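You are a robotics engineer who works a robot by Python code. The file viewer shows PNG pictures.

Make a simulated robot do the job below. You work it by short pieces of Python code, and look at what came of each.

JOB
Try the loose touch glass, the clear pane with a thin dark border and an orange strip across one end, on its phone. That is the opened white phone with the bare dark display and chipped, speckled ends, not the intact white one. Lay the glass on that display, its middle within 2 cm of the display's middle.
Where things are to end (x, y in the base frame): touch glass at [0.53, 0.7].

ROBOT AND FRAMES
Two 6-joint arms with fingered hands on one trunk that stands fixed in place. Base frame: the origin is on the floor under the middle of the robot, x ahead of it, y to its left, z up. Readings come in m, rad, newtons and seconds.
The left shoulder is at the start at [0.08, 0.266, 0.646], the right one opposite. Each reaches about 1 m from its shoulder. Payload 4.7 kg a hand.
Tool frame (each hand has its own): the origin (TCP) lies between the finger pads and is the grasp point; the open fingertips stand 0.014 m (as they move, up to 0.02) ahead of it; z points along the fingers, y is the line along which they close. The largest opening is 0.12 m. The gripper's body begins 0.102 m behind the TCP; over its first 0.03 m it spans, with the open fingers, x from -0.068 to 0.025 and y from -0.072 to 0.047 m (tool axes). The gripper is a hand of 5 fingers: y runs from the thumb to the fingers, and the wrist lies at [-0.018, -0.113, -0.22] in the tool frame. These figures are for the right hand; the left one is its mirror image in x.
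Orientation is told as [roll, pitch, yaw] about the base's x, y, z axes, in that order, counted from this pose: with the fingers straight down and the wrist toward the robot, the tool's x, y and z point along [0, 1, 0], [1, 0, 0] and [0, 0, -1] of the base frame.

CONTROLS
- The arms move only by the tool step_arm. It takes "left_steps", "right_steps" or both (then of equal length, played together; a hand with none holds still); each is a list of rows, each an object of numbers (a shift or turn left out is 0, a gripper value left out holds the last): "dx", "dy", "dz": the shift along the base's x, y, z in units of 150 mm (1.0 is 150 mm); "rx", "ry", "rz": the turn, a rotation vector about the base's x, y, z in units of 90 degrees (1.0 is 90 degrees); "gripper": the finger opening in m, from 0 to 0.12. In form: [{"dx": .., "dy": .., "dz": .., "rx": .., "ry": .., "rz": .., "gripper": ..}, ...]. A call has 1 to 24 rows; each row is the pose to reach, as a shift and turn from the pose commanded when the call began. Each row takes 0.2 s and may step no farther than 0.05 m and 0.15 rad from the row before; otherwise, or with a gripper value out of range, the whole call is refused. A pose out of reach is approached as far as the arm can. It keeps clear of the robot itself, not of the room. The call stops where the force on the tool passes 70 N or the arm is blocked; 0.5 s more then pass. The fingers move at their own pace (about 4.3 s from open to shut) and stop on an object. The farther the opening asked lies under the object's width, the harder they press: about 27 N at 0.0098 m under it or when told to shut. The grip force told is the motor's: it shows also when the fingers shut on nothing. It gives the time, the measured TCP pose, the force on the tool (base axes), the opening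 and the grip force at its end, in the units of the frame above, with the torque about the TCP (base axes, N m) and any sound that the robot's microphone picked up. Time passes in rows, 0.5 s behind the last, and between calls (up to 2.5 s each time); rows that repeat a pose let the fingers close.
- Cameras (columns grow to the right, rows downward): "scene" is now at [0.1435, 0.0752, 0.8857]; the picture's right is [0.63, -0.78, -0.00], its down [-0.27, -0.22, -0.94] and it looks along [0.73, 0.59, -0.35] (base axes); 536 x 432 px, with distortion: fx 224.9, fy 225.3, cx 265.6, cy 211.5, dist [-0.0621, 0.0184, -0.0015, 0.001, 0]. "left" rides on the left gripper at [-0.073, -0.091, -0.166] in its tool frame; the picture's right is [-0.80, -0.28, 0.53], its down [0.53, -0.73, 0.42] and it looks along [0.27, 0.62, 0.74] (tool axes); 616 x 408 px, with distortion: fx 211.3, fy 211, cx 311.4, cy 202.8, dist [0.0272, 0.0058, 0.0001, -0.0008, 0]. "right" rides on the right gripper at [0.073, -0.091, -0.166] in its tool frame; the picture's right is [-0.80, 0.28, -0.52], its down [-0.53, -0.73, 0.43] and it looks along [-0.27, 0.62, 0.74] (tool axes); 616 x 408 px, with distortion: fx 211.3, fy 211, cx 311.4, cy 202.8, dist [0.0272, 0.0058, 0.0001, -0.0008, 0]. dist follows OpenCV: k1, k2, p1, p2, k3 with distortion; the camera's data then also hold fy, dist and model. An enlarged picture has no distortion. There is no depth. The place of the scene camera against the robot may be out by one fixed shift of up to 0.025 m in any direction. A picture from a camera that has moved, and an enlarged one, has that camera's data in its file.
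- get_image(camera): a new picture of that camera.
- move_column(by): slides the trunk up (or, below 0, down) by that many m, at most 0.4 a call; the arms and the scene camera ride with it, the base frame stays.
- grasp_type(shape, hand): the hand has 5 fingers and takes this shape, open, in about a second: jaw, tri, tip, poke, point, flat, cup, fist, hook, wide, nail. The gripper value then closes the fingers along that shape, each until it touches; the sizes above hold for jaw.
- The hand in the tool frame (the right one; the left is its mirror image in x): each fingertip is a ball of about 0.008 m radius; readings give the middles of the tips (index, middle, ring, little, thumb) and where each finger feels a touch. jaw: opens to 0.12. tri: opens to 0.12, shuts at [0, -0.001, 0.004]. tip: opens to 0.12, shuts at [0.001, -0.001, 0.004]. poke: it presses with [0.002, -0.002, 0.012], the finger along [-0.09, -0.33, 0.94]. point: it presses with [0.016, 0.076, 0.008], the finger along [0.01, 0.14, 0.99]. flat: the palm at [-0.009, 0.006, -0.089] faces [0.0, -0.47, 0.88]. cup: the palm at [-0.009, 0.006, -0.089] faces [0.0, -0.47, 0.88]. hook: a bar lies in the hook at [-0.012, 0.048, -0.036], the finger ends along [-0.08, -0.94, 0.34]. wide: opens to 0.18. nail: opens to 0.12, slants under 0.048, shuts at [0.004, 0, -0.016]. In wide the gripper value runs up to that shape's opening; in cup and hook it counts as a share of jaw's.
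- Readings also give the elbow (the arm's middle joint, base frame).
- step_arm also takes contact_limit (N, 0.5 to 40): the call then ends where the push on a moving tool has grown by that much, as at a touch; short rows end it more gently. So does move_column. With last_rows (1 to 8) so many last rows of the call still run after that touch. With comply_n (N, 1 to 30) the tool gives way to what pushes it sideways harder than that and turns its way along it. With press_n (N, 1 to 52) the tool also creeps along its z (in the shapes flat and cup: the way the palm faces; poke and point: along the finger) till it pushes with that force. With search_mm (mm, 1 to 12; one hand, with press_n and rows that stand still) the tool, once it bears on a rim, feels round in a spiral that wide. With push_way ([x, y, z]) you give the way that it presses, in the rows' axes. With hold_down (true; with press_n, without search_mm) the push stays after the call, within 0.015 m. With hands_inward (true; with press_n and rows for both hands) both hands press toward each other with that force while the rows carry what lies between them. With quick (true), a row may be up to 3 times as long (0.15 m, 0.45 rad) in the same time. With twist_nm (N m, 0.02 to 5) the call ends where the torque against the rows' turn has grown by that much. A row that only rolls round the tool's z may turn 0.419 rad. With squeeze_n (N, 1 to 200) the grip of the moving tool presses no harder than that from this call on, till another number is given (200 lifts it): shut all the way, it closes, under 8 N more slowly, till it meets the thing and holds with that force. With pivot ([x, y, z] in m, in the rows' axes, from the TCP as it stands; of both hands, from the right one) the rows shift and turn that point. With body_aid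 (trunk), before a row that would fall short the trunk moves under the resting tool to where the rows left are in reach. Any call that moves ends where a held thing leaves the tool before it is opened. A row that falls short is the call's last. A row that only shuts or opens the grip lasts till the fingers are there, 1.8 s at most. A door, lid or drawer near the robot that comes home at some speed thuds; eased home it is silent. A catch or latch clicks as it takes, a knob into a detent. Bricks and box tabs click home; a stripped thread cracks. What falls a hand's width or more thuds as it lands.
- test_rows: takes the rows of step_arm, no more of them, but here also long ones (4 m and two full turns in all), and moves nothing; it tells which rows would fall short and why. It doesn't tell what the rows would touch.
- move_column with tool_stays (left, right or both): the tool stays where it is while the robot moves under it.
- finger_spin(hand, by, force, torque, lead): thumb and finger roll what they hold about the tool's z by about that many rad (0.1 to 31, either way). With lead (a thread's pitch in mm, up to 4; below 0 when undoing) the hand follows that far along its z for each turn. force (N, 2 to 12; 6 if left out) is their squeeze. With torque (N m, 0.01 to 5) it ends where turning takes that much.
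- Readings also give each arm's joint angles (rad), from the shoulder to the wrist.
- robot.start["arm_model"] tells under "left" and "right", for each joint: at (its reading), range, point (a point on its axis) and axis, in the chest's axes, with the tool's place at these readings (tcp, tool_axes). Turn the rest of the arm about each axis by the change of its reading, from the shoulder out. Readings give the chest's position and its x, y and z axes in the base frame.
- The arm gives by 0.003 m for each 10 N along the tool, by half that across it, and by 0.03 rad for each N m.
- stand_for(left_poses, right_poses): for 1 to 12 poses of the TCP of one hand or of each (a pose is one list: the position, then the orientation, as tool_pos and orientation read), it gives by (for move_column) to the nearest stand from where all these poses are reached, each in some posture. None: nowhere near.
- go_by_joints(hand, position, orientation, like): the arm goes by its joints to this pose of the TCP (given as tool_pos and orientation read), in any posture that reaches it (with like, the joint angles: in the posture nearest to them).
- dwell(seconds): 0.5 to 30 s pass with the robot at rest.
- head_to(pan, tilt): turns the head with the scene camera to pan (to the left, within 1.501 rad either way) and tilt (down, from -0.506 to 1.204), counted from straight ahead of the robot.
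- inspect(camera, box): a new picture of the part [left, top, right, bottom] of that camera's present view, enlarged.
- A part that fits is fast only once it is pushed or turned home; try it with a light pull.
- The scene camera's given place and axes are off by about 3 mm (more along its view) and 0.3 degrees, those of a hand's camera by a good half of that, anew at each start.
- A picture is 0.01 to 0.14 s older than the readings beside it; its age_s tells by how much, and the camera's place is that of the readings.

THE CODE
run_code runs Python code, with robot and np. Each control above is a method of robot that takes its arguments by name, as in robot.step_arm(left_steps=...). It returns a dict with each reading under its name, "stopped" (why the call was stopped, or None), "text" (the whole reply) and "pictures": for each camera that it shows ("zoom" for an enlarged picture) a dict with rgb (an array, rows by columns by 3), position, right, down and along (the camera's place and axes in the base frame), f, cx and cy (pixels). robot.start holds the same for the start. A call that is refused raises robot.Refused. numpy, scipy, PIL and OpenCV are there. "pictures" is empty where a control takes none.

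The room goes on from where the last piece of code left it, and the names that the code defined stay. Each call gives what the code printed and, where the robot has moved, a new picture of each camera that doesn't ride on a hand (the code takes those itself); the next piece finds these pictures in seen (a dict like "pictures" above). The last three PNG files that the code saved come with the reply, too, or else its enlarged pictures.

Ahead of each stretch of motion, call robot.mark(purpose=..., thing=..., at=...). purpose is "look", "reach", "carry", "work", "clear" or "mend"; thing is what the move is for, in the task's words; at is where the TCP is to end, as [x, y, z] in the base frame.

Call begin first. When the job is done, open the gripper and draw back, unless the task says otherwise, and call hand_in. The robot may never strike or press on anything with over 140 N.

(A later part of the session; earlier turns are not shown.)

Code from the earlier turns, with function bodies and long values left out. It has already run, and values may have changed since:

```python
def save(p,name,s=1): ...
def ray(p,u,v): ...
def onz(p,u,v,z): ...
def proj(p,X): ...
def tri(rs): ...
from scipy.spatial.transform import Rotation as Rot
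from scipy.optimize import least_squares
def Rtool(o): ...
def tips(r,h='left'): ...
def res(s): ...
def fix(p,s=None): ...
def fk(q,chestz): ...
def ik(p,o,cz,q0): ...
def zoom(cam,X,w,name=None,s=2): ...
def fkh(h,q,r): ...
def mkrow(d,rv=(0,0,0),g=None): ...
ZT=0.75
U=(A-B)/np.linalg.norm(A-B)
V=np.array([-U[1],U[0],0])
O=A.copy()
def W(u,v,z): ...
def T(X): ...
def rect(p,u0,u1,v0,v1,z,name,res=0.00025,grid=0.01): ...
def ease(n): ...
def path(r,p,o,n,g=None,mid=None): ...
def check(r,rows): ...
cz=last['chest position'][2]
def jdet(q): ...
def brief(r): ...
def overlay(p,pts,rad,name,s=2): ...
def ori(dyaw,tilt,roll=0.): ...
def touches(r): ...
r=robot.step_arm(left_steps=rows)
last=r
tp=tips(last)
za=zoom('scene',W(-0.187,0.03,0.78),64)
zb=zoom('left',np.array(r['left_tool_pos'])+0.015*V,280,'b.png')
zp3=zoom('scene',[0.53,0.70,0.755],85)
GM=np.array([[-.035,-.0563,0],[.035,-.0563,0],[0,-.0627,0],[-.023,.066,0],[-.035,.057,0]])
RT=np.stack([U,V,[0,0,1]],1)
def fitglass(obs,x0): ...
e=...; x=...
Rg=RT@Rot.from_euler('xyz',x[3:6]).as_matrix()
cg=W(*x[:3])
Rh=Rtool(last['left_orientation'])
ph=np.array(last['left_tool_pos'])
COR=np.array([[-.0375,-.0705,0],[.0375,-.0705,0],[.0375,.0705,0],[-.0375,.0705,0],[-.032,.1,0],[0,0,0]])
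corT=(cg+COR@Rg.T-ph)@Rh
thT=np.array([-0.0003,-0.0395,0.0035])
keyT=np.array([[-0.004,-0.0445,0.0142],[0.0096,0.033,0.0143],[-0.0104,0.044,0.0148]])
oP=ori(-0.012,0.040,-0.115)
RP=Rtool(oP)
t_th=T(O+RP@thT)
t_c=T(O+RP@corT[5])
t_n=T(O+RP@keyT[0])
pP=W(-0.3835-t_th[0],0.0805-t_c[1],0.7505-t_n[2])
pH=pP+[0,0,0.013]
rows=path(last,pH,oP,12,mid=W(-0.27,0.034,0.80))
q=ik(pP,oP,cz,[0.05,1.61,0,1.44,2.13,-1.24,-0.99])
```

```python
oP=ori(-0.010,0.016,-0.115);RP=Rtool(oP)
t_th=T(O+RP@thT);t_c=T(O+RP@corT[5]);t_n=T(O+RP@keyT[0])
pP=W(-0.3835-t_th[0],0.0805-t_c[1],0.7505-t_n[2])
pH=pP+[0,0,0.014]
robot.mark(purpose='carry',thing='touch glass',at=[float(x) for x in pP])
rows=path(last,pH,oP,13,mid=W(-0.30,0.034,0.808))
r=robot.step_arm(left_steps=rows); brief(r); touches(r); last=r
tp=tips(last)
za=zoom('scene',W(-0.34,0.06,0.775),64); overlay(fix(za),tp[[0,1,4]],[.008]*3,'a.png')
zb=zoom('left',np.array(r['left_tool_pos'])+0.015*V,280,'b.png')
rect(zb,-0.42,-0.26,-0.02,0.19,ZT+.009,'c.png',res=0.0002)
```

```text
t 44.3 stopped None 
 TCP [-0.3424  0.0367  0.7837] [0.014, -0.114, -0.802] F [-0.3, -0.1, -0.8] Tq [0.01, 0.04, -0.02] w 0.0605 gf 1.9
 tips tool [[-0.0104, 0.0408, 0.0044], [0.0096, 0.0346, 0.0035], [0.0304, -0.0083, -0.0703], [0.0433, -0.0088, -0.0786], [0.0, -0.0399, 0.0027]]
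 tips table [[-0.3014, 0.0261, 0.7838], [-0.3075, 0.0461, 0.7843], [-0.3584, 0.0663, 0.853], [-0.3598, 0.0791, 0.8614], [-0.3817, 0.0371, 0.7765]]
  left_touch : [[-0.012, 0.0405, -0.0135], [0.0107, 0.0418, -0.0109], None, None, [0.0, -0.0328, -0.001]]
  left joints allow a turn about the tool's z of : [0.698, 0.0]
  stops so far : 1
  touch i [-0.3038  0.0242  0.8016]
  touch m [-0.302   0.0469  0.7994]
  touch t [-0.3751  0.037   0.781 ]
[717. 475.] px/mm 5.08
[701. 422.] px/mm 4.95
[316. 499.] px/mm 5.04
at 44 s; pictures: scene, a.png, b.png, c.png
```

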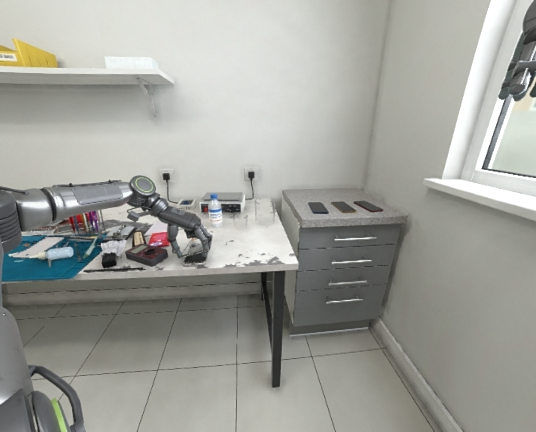

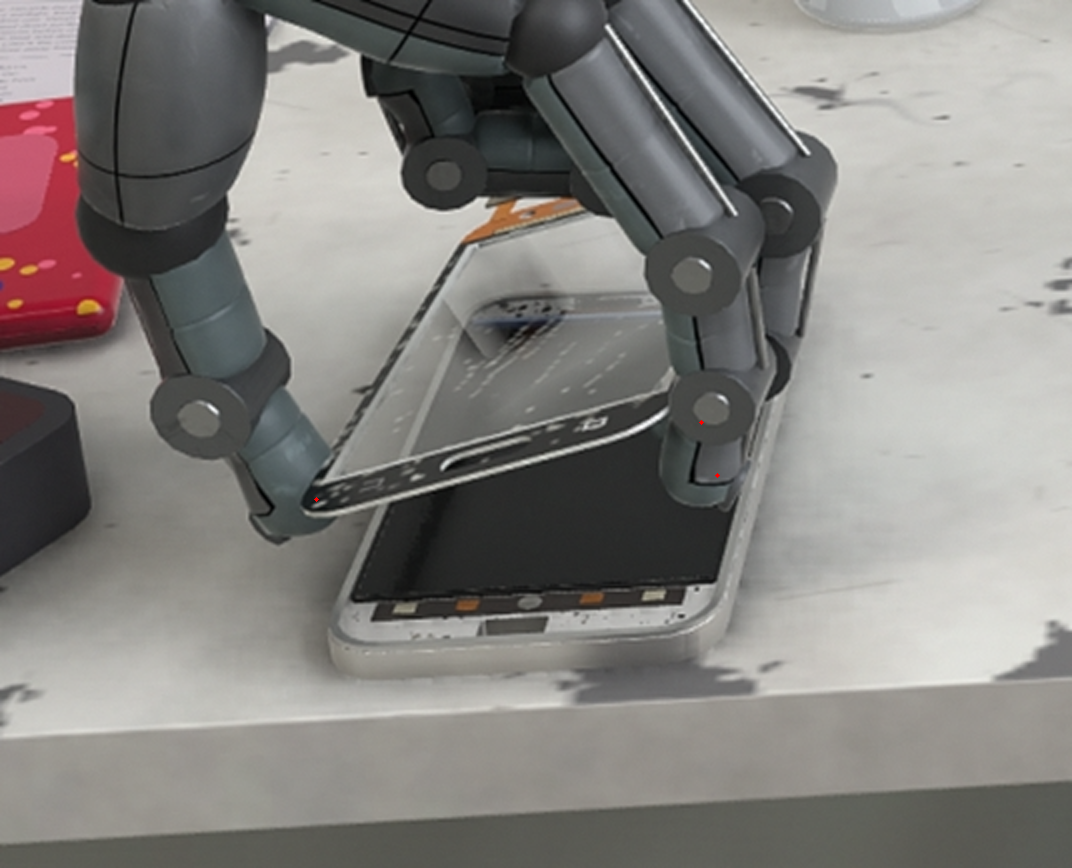

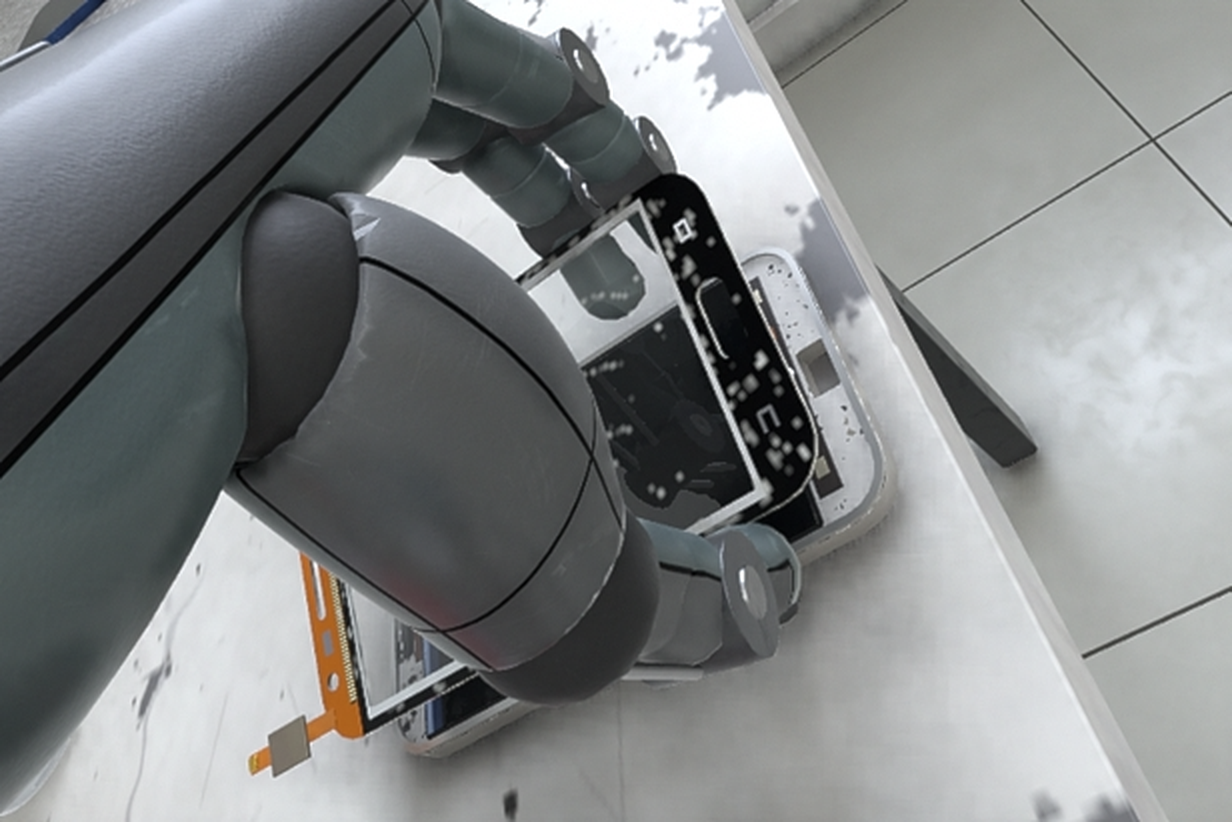

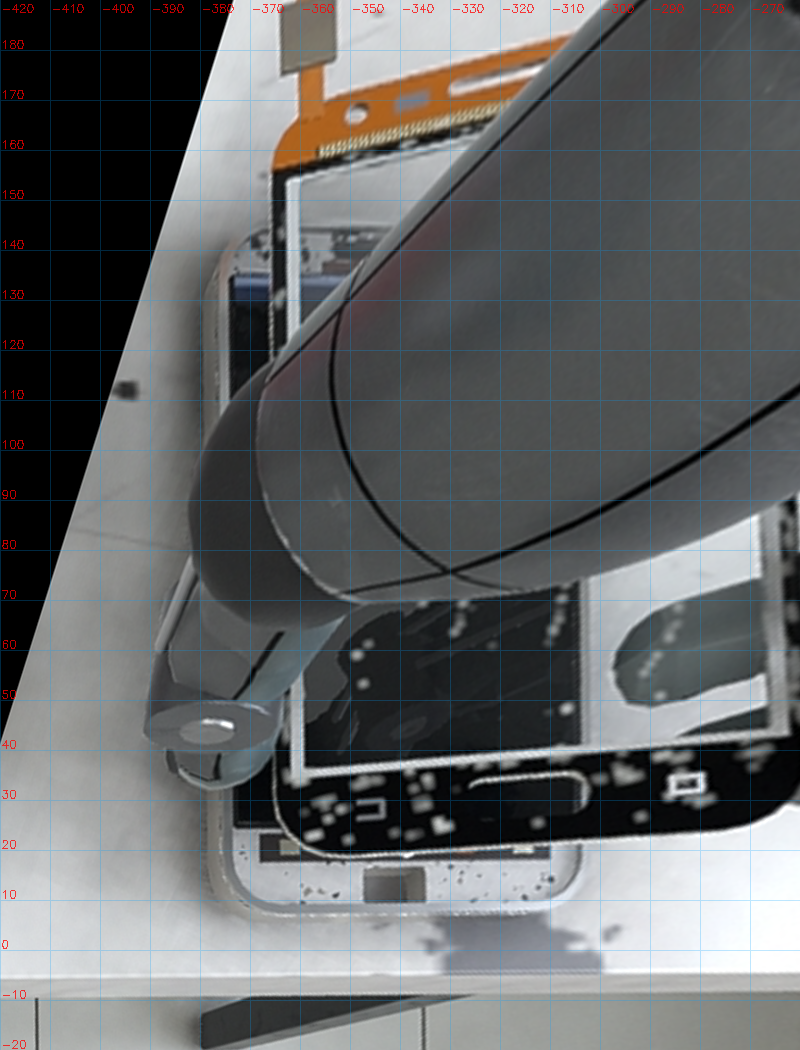

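```python
x,e=fitglass([(zb,[(766,501),(639,199),(722,319),(333,681),(368,719)],0),(fix(za),[(323,482),None,(489,455),(503,216),(472,245)],1)],[-.34,.08,.79,0,0,0])
print(x.round(4),e); Rg=RT@Rot.from_euler('xyz',x[3:6]).as_matrix(); print(T(W(*x[:3])+COR@Rg.T).round(4))
d=-0.002*U-0.004*V
rows=[mkrow(d*a+np.array([0,0,z])) for a,z in [(0.6,-0.003),(1,-0.007),(1,-0.0105),(1,-0.013),(1,-0.0145)]]
r=robot.step_arm(left_steps=rows,contact_limit=2.5); brief(r); touches(r); last=r
tp=tips(last)
za=zoom('scene',W(-0.34,0.06,0.77),64); overlay(fix(za),tp[[0,1,4]],[.008]*3,'a.png')
zb=zoom('left',np.array(r['left_tool_pos'])+0.015*V,280,'b.png')
```

```text
[-0.3385  0.0811  0.7864 -0.0651 -0.2454 -0.0014  0.0039 -0.002  -0.004 ] 0.003474991466974886
[[-0.376   0.0108  0.7817]
 [-0.3033  0.0107  0.7999]
 [-0.3009  0.1514  0.791 ]
 [-0.3736  0.1515  0.7728]
 [-0.3678  0.1809  0.7723]
 [-0.3385  0.0811  0.7864]]
t 45.6 stopped None 
 TCP [-0.3442  0.0307  0.7711] [0.014, -0.116, -0.802] F [-0.3, 0.9, -0.6] Tq [-0.05, 0.0, 0.05] w 0.0605 gf 2.1
 tips tool [[-0.0104, 0.0408, 0.0044], [0.0096, 0.0346, 0.0035], [0.0304, -0.0083, -0.0703], [0.0433, -0.0088, -0.0786], [0.0, -0.0399, 0.0027]]
 tips table [[-0.3033, 0.02, 0.7713], [-0.3094, 0.0401, 0.7718], [-0.3604, 0.0603, 0.8404], [-0.3618, 0.0731, 0.8487], [-0.3836, 0.0311, 0.7638]]
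  left_touch : [[-0.0126, 0.0418, -0.0124], [0.0111, 0.0425, -0.0104], None, None, [-0.0001, -0.0327, -0.0009]]
  left joints allow a turn about the tool's z of : [0.873, 0.0]
  stops so far : 1
  touch i [-0.3042  0.0176  0.7881]
  touch m [-0.3031  0.0413  0.7865]
  touch t [-0.3768  0.0309  0.7682]
[709. 531.] px/mm 5.09
[693. 476.] px/mm 4.96
[307. 555.] px/mm 5.05
at 46 s; pictures: scene, a.png, b.png
```

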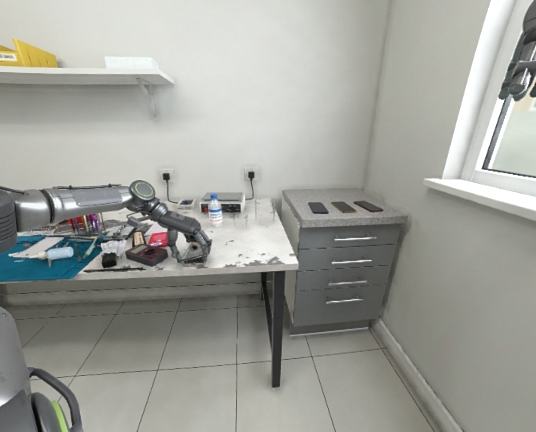

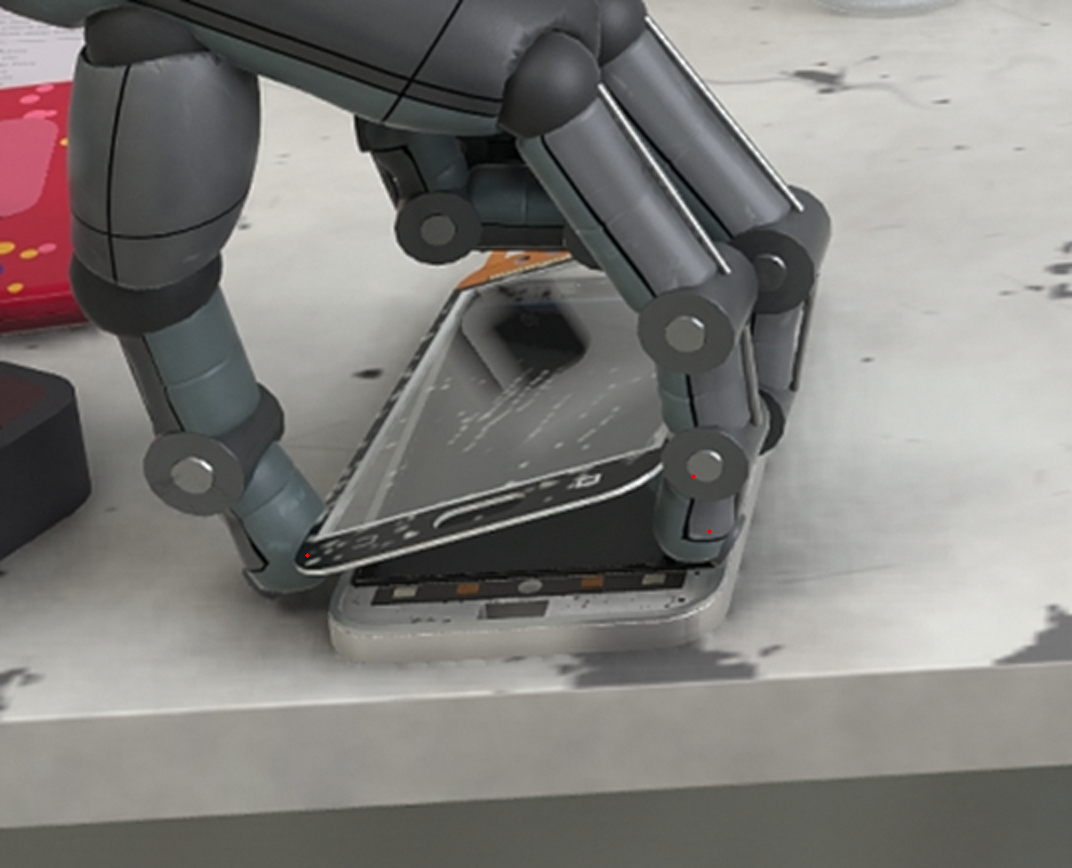

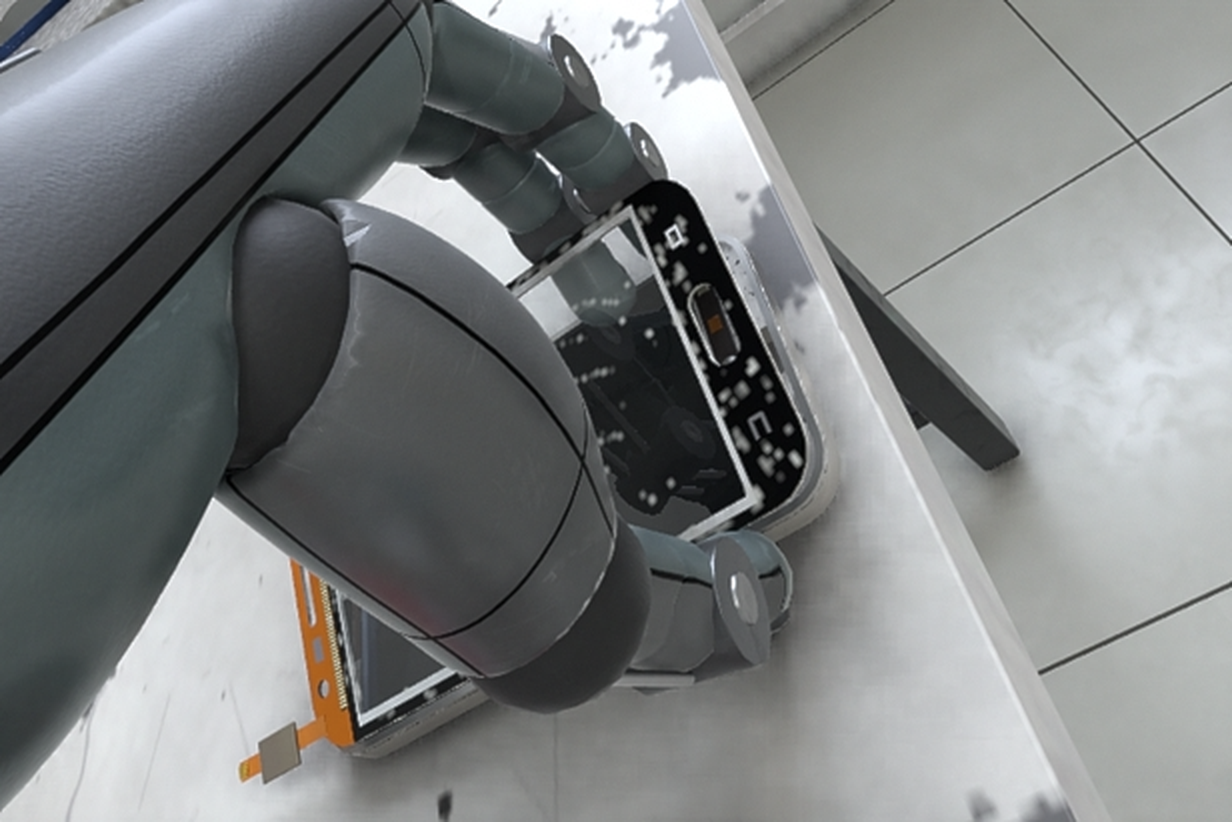

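```python
robot.mark(purpose='carry',thing='touch glass',at=[float(x) for x in W(-0.336,0.031,0.7655)])
roll0=-0.116;w0=0.0605
def thumb_off(w,roll):
    y=-(w/2+0.0096);z=-0.004
    return np.array([y*np.cos(roll)+z*np.sin(roll),-y*np.sin(roll)+z*np.cos(roll)])
rows=[]
for w,dr,g in [(w0,0,None),(0.064,0.0,0.064),(0.064,0.01,0.064),(0.068,0.025,0.068),(0.068,0.04,0.068),(0.072,0.06,0.072),(0.072,0.08,0.072),(0.075,0.095,0.0755),(0.075,0.10,0.0755),(0.075,0.10,0.079)]:
    dd=thumb_off(w0,roll0)+np.array([0.0005,-0.0015])-thumb_off(w,roll0+dr)
    rows.append(mkrow(dd[0]*U+np.array([0,0,dd[1]]),dr*V,g)); print(dd.round(4))
print(robot.test_rows(left_steps=rows)['text'])
r=robot.step_arm(left_steps=rows); brief(r); touches(r); last=r
tp=tips(last)
za=zoom('scene',W(-0.34,0.06,0.77),64); overlay(fix(za),tp[[0,1,4]],[.008]*3,'a.png')
zb=zoom('left',np.array(r['left_tool_pos'])+0.015*V,280,'b.png')
rect(zb,-0.42,-0.26,-0.02,0.19,ZT+.0095,'c.png',res=0.0002)
```

```text
[ 0.0005 -0.0015]
[ 0.0022 -0.0013]
[ 0.0023 -0.0017]
[ 0.0044 -0.0021]
[ 0.0046 -0.0028]
[ 0.0067 -0.0035]
[ 0.0068 -0.0044]
[ 0.0084 -0.0051]
[ 0.0084 -0.0053]
[ 0.0084 -0.0053]
every row is in reach
left fingertips at the last pose, as now bent (base frame): [[0.517, 0.63, 0.76], [0.528, 0.648, 0.762], [0.51, 0.693, 0.835], [0.519, 0.703, 0.844], [0.468, 0.695, 0.761]]
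t 48.0 stopped None 
 TCP [-0.3369  0.0306  0.7672] [0.021, -0.028, -0.803] F [-1.5, 1.0, 7.2] Tq [-0.23, -0.32, 0.06] w 0.0787 gf 0.1
 tips tool [[-0.0109, 0.0491, 0.0047], [0.0109, 0.0504, 0.0032], [0.0297, -0.0081, -0.0658], [0.0437, -0.0106, -0.0742], [0.0007, -0.0486, 0.002]]
 tips table [[-0.2878, 0.0194, 0.7636], [-0.2863, 0.0411, 0.7656], [-0.3466, 0.059, 0.8334], [-0.3492, 0.0729, 0.842], [-0.3854, 0.0319, 0.7639]]
  left_touch : [[-0.0108, 0.0516, 0.0131], [0.0104, 0.05, 0.0138], None, None, None]
  left joints allow a turn about the tool's z of : [0.698, -0.175]
  stops so far : 1
  touch i [-0.285   0.0196  0.7553]
  touch m [-0.2864  0.0408  0.755 ]
[793. 563.] px/mm 5.05
[814. 494.] px/mm 4.92
[301. 554.] px/mm 5.04
at 48 s; pictures: scene, a.png, b.png, c.png
```

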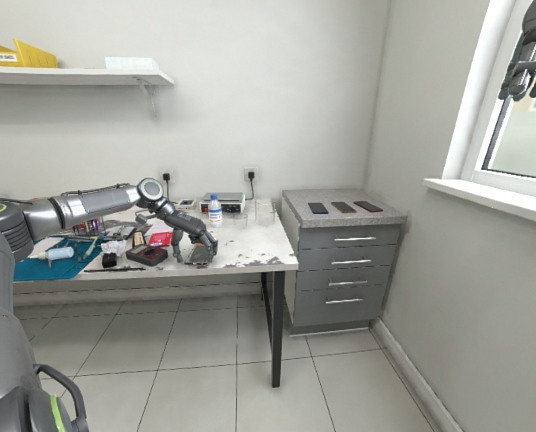

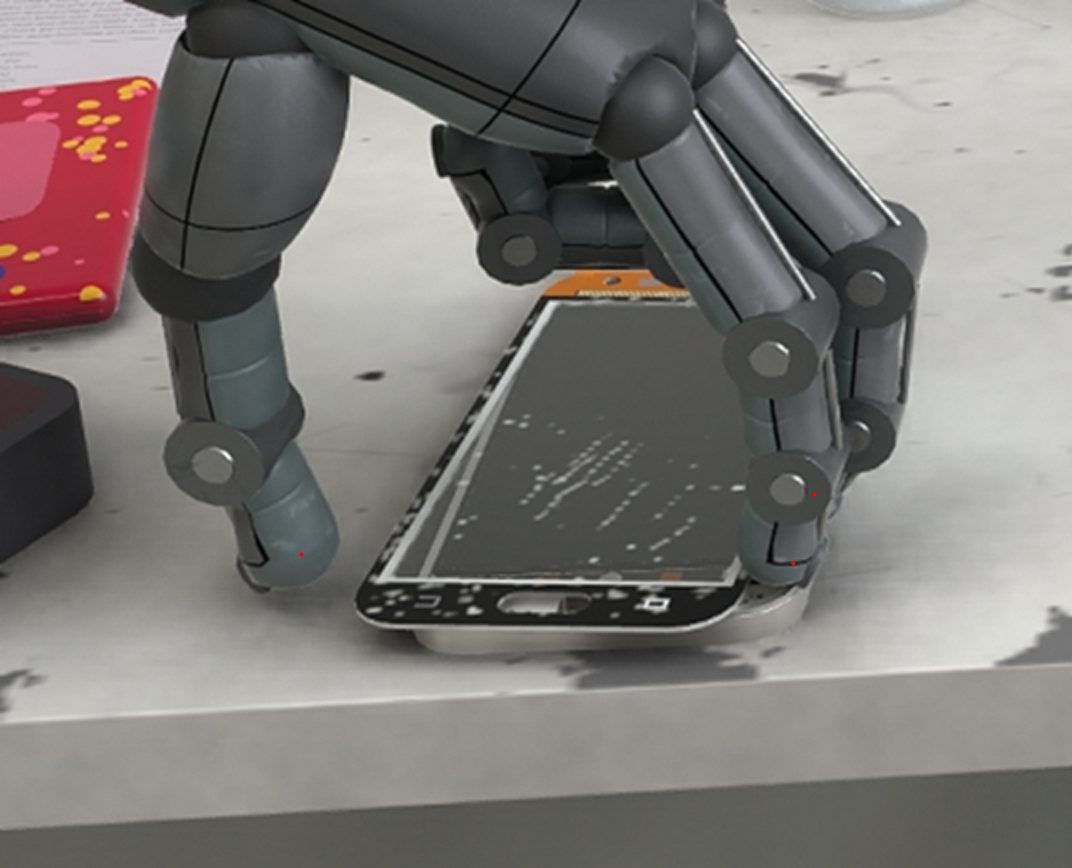

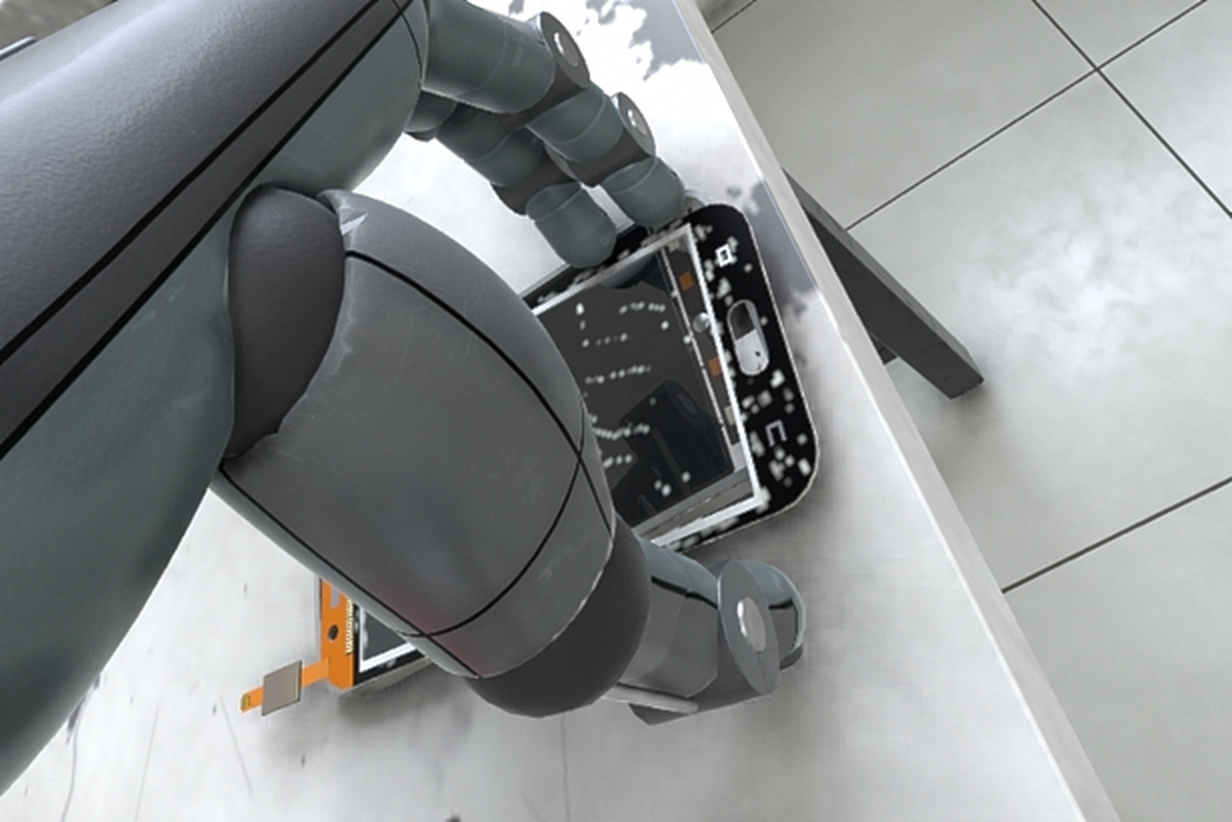

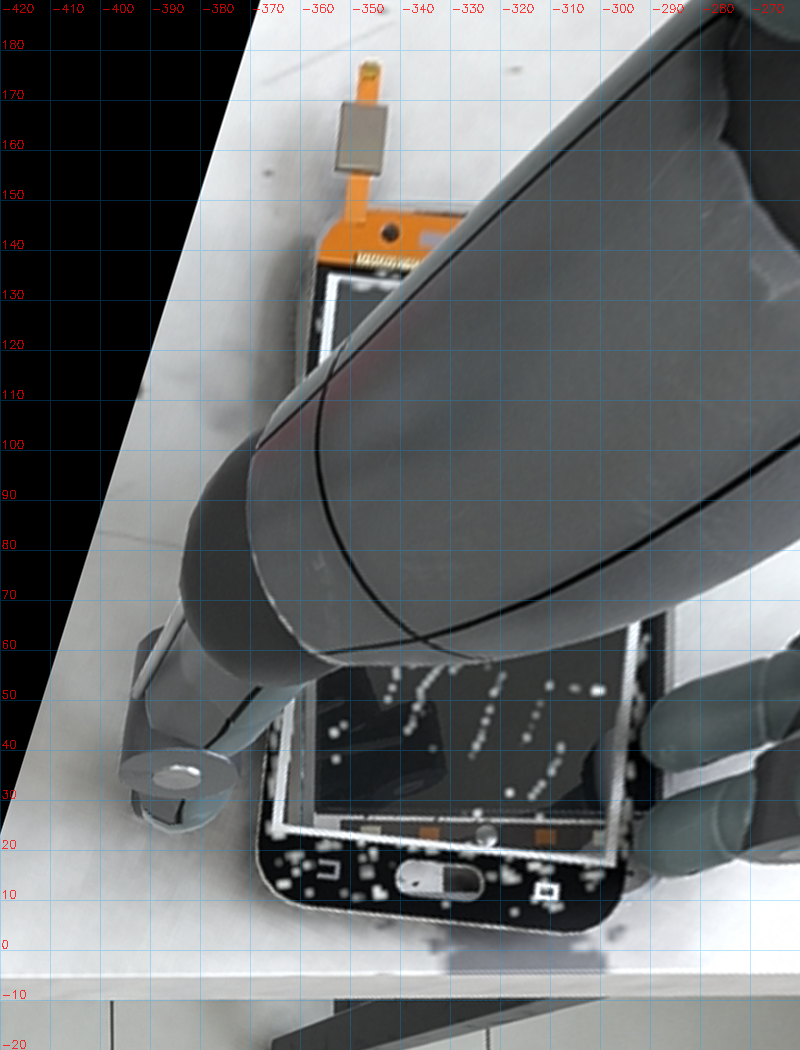

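```python
robot.mark(purpose='mend',thing='touch glass on the opened white phone',at=[float(x) for x in W(-0.320,0.031,0.769)])
rows=[mkrow(np.array([0,0,0.0035])*s-0.001*U*s,-0.08*V*s) for s in (0.5,1)]
r=robot.step_arm(left_steps=rows); brief(r); touches(r); last=r
tp=tips(last)
za=zoom('scene',W(-0.335,0.06,0.765),56); overlay(fix(za),tp[[0,1,4]],[.008]*3,'a.png')
zb=zoom('left',np.array(r['left_tool_pos'])+0.015*V,280,'b.png')
rect(zb,-0.42,-0.26,-0.02,0.19,ZT+.0085,'c.png',res=0.0002)
```

```text
t 49.5 stopped None 
 TCP [-0.3377  0.0316  0.7691] [0.015, -0.099, -0.801] F [-0.3, -0.9, 1.4] Tq [0.03, 0.03, -0.02] w 0.0771 gf 0.0
 tips tool [[-0.0104, 0.0467, 0.005], [0.0105, 0.0474, 0.0051], [0.0291, -0.0096, -0.066], [0.0437, -0.0106, -0.0742], [0.0007, -0.0486, 0.002]]
 tips table [[-0.2908, 0.0209, 0.7686], [-0.29, 0.0418, 0.7689], [-0.3536, 0.0599, 0.8343], [-0.3554, 0.0743, 0.8425], [-0.3859, 0.0327, 0.7623]]
  left_touch : [None, None, None, None, [-0.0048, -0.0544, 0.0151]]
  left joints allow a turn about the tool's z of : [0.698, 0.0]
  stops so far : 1
  touch t [-0.3904  0.0275  0.7486]
[769. 524.] px/mm 5.79
[790. 458.] px/mm 5.63
[224. 548.] px/mm 5.75
at 49 s; pictures: scene, a.png, b.png, c.png
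```

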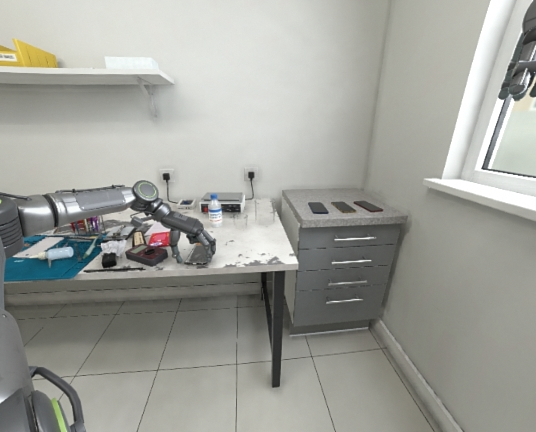

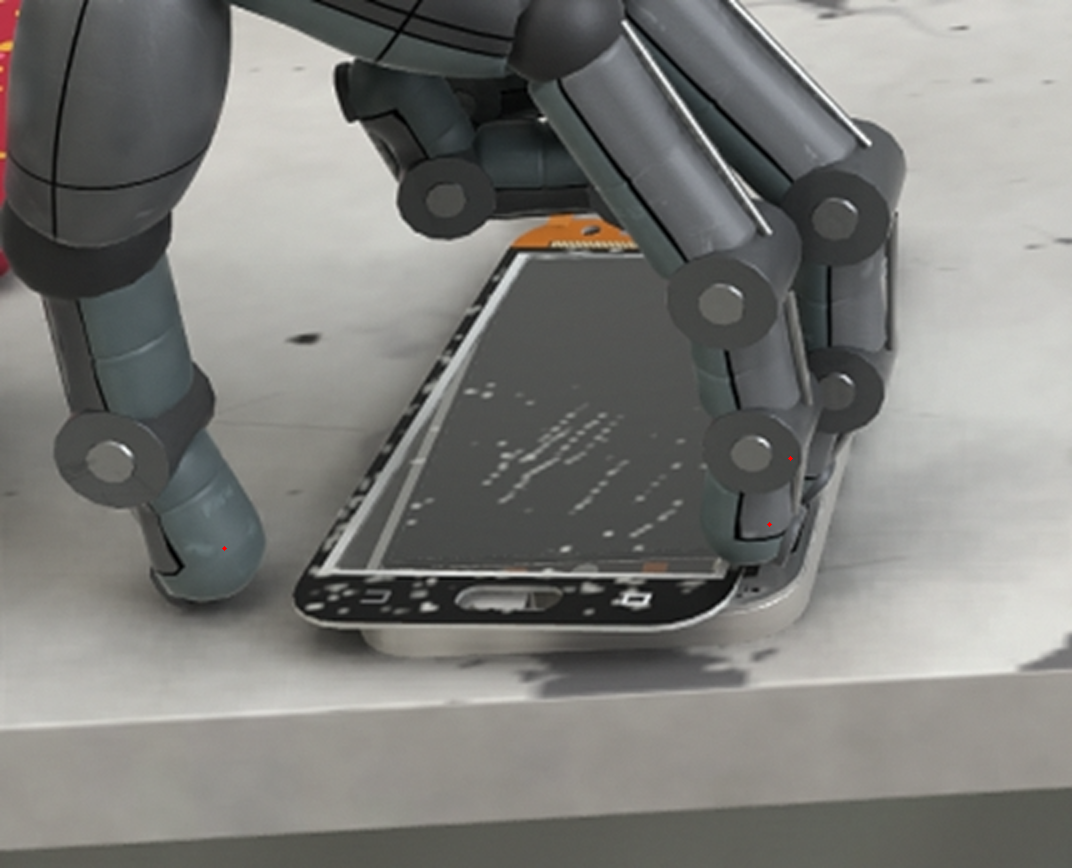

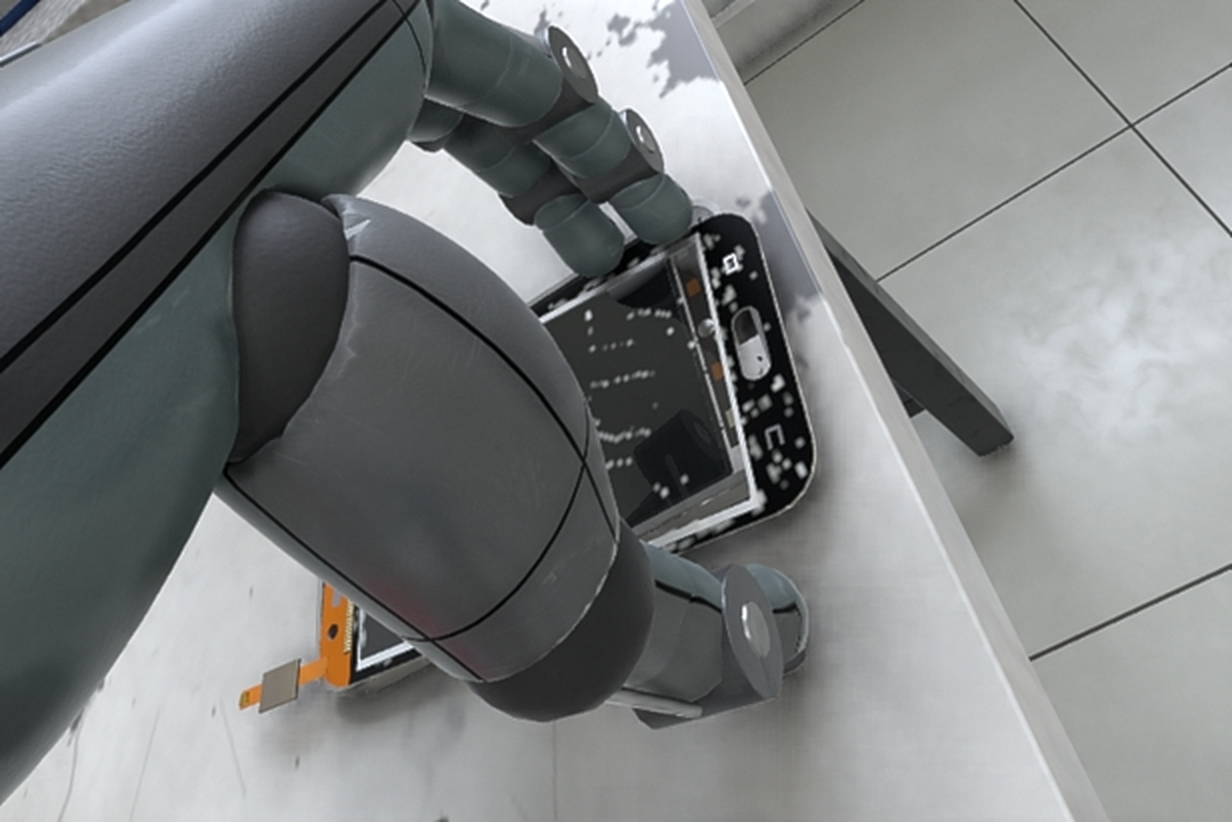

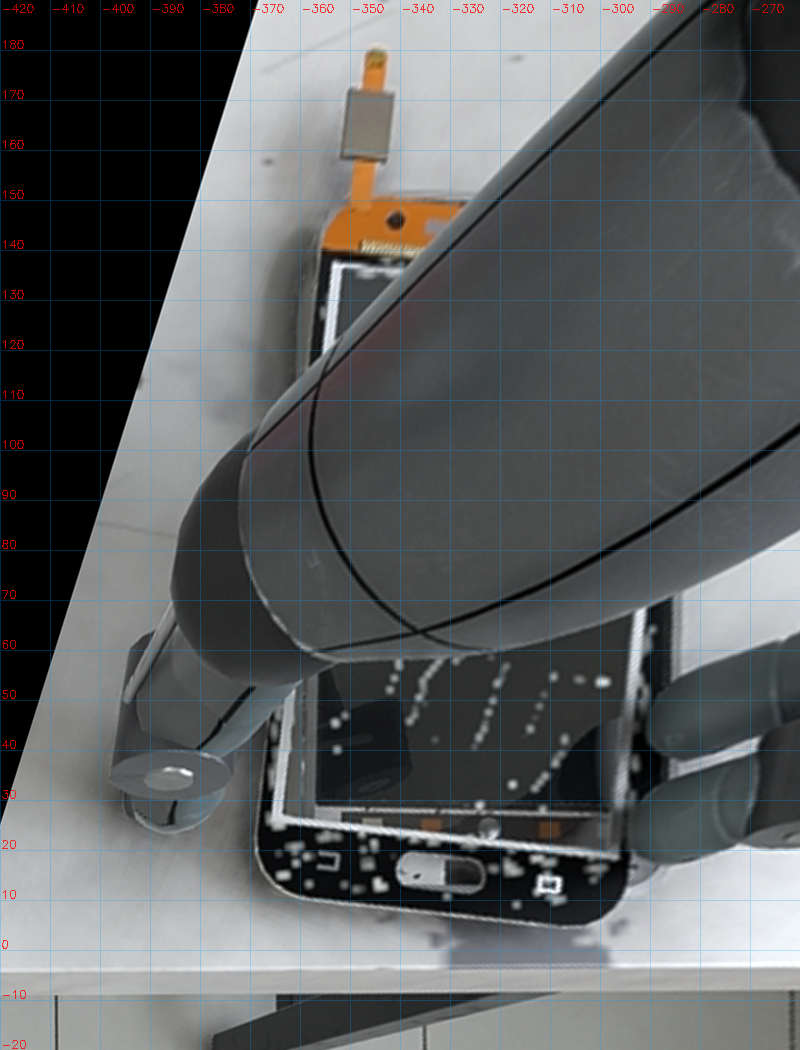

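```python
rows=[mkrow(u*U+np.array([0,0,0.0013])) for u in (0.002,0.008,0.0125,0.016,0.0183)]
r=robot.step_arm(left_steps=rows); brief(r); touches(r); last=r
tp=tips(last)
za=zoom('scene',W(-0.325,0.06,0.765),56); overlay(fix(za),tp[[0,1,4]],[.008]*3,'a.png')
zb=zoom('left',np.array(r['left_tool_pos'])+0.015*V,280,'b.png')
rect(zb,-0.42,-0.26,-0.02,0.19,ZT+.0085,'c.png',res=0.0002)
```

```text
t 51.3 stopped None 
 TCP [-0.3204  0.031   0.7694] [0.014, -0.099, -0.799] F [0.0, -0.4, -0.3] Tq [-0.02, -0.04, 0.05] w 0.0771 gf 0.0
 tips tool [[-0.0102, 0.0482, 0.0056], [0.0105, 0.0474, 0.0051], [0.0291, -0.0096, -0.066], [0.0437, -0.0106, -0.0742], [0.0007, -0.0486, 0.002]]
 tips table [[-0.2719, 0.0206, 0.7684], [-0.2727, 0.0413, 0.7692], [-0.3364, 0.0592, 0.8345], [-0.3381, 0.0737, 0.8428], [-0.3686, 0.032, 0.7626]]
  left joints allow a turn about the tool's z of : [0.698, -0.175]
  stops so far : 1
[824. 522.] px/mm 5.78
[832. 455.] px/mm 5.64
[269. 545.] px/mm 5.75
at 51 s; pictures: scene, a.png, b.png, c.png
```

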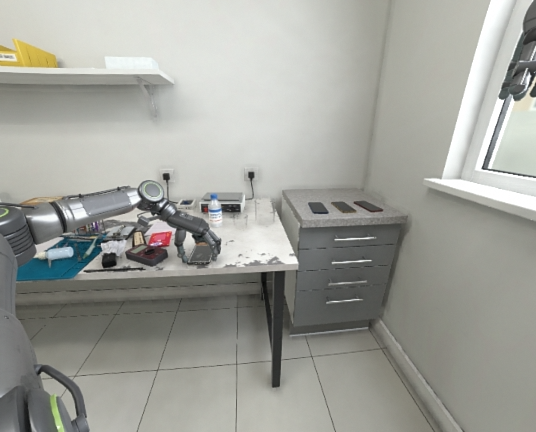

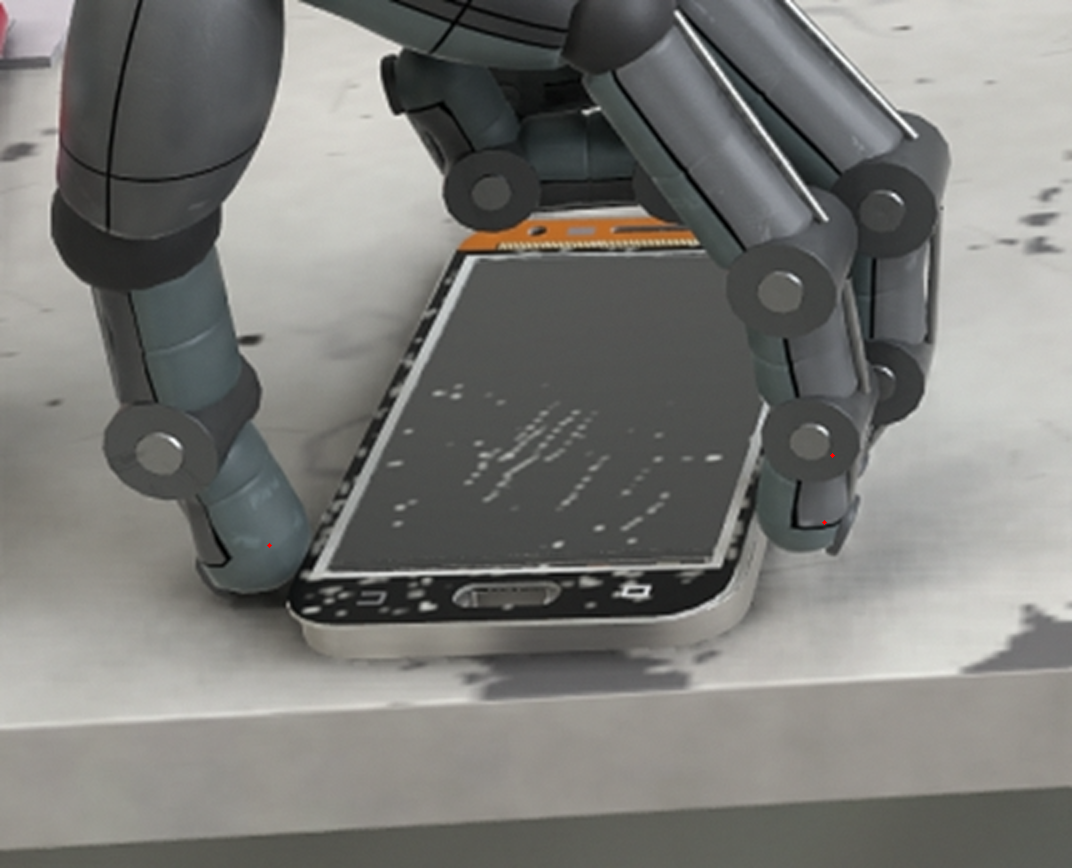

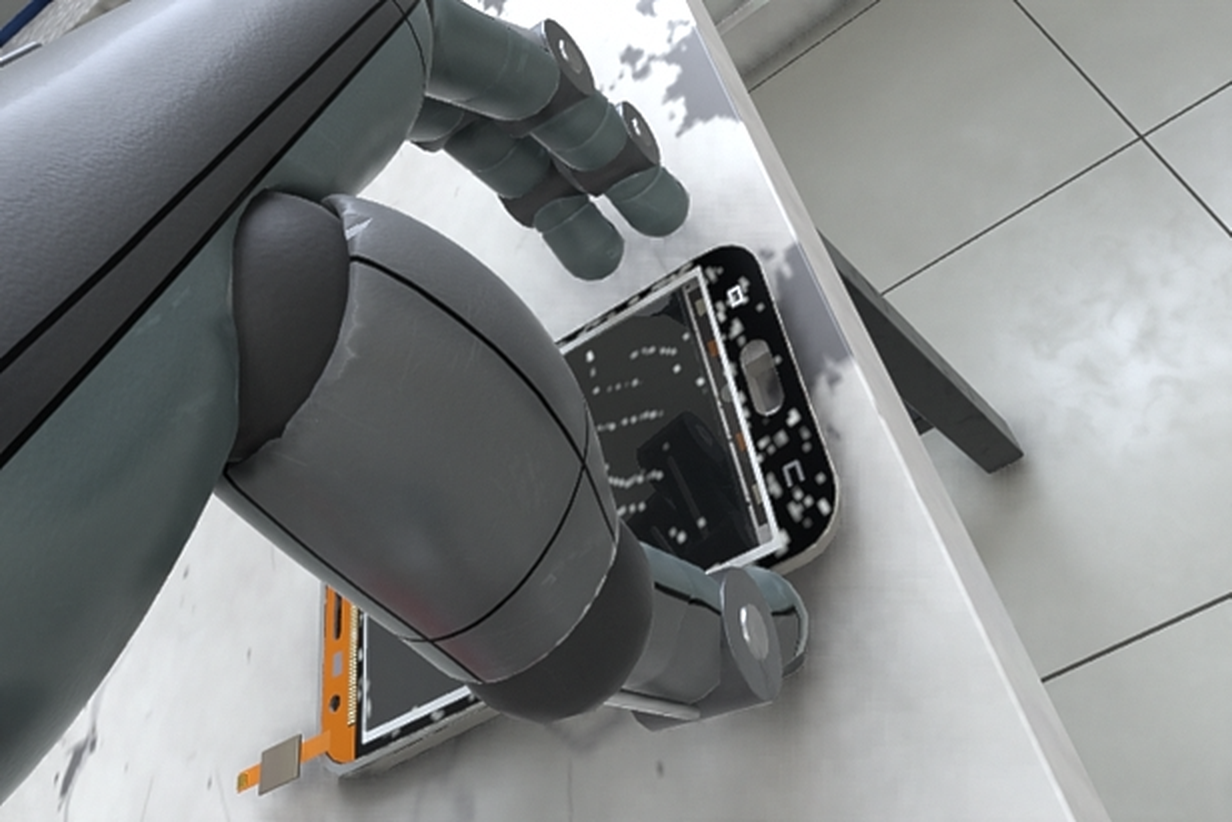

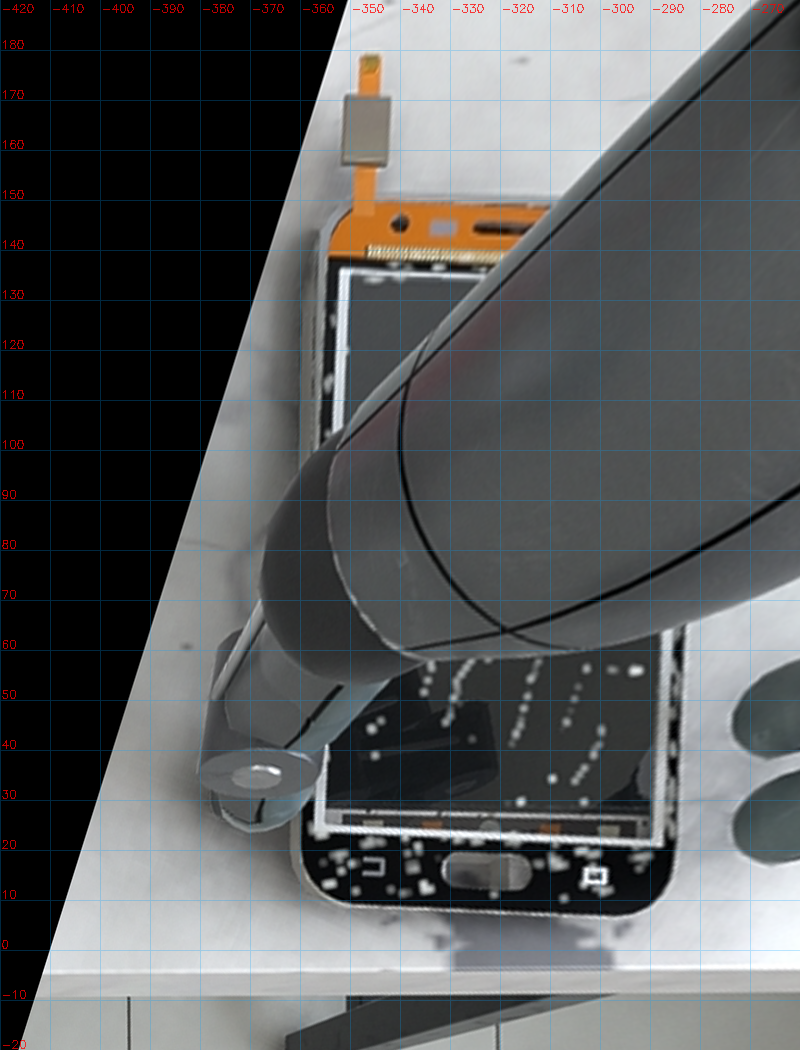

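```python
robot.mark(purpose='mend',thing='opened white phone with the touch glass',at=[float(x) for x in W(-0.345,0.079,0.7655)])
wp=[(0.0,0.002,0.1),(0.0,0.012,0.35),(0.0005,0.028,0.7),(0.0005,0.042,0.95),(-0.001,0.048,1),(-0.005,0.048,1),(-0.010,0.048,1),(-0.015,0.048,1),(-0.020,0.048,1),(-0.0235,0.048,1),(-0.025,0.048,1)]
rows=[mkrow(u*U+v*V+np.array([0,0,-0.0044*s]),0.094*V*s,0.087) for u,v,s in wp]
print(robot.test_rows(left_steps=rows)['text'])
r=robot.step_arm(left_steps=rows); brief(r); touches(r); last=r
tp=tips(last)
za=zoom('scene',W(-0.335,0.07,0.765),60); overlay(fix(za),tp[[0,1,4]],[.008]*3,'a.png')
zb=zoom('left',np.array(r['left_tool_pos'])-0.01*V,300,'b.png')
rect(zb,-0.42,-0.26,-0.02,0.19,ZT+.0085,'c.png',res=0.0002)
```

```text
every row is in reach
left fingertips at the last pose, as now bent (base frame): [[0.551, 0.664, 0.76], [0.565, 0.678, 0.761], [0.539, 0.732, 0.832], [0.548, 0.742, 0.84], [0.491, 0.741, 0.762]]
t 54.0 stopped None 
 TCP [-0.3464  0.0784  0.7665] [0.017, -0.006, -0.8] F [0.2, 0.0, -0.4] Tq [0.0, -0.04, 0.01] w 0.0845 gf 0.1
 tips tool [[-0.0104, 0.0513, 0.0051], [0.0101, 0.0518, 0.0047], [0.0291, -0.0096, -0.066], [0.0437, -0.0106, -0.0742], [-0.0002, -0.0527, 0.0027]]
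 tips table [[-0.2951, 0.0678, 0.7615], [-0.2945, 0.0883, 0.7623], [-0.3562, 0.1065, 0.8329], [-0.3571, 0.1209, 0.8414], [-0.3991, 0.0786, 0.7635]]
  left joints allow a turn about the tool's z of : [0.524, -0.698]
  stops so far : 1
[768. 445.] px/mm 5.09
[784. 388.] px/mm 4.96
[236. 435.] px/mm 5.09
at 54 s; pictures: scene, a.png, b.png, c.png
```

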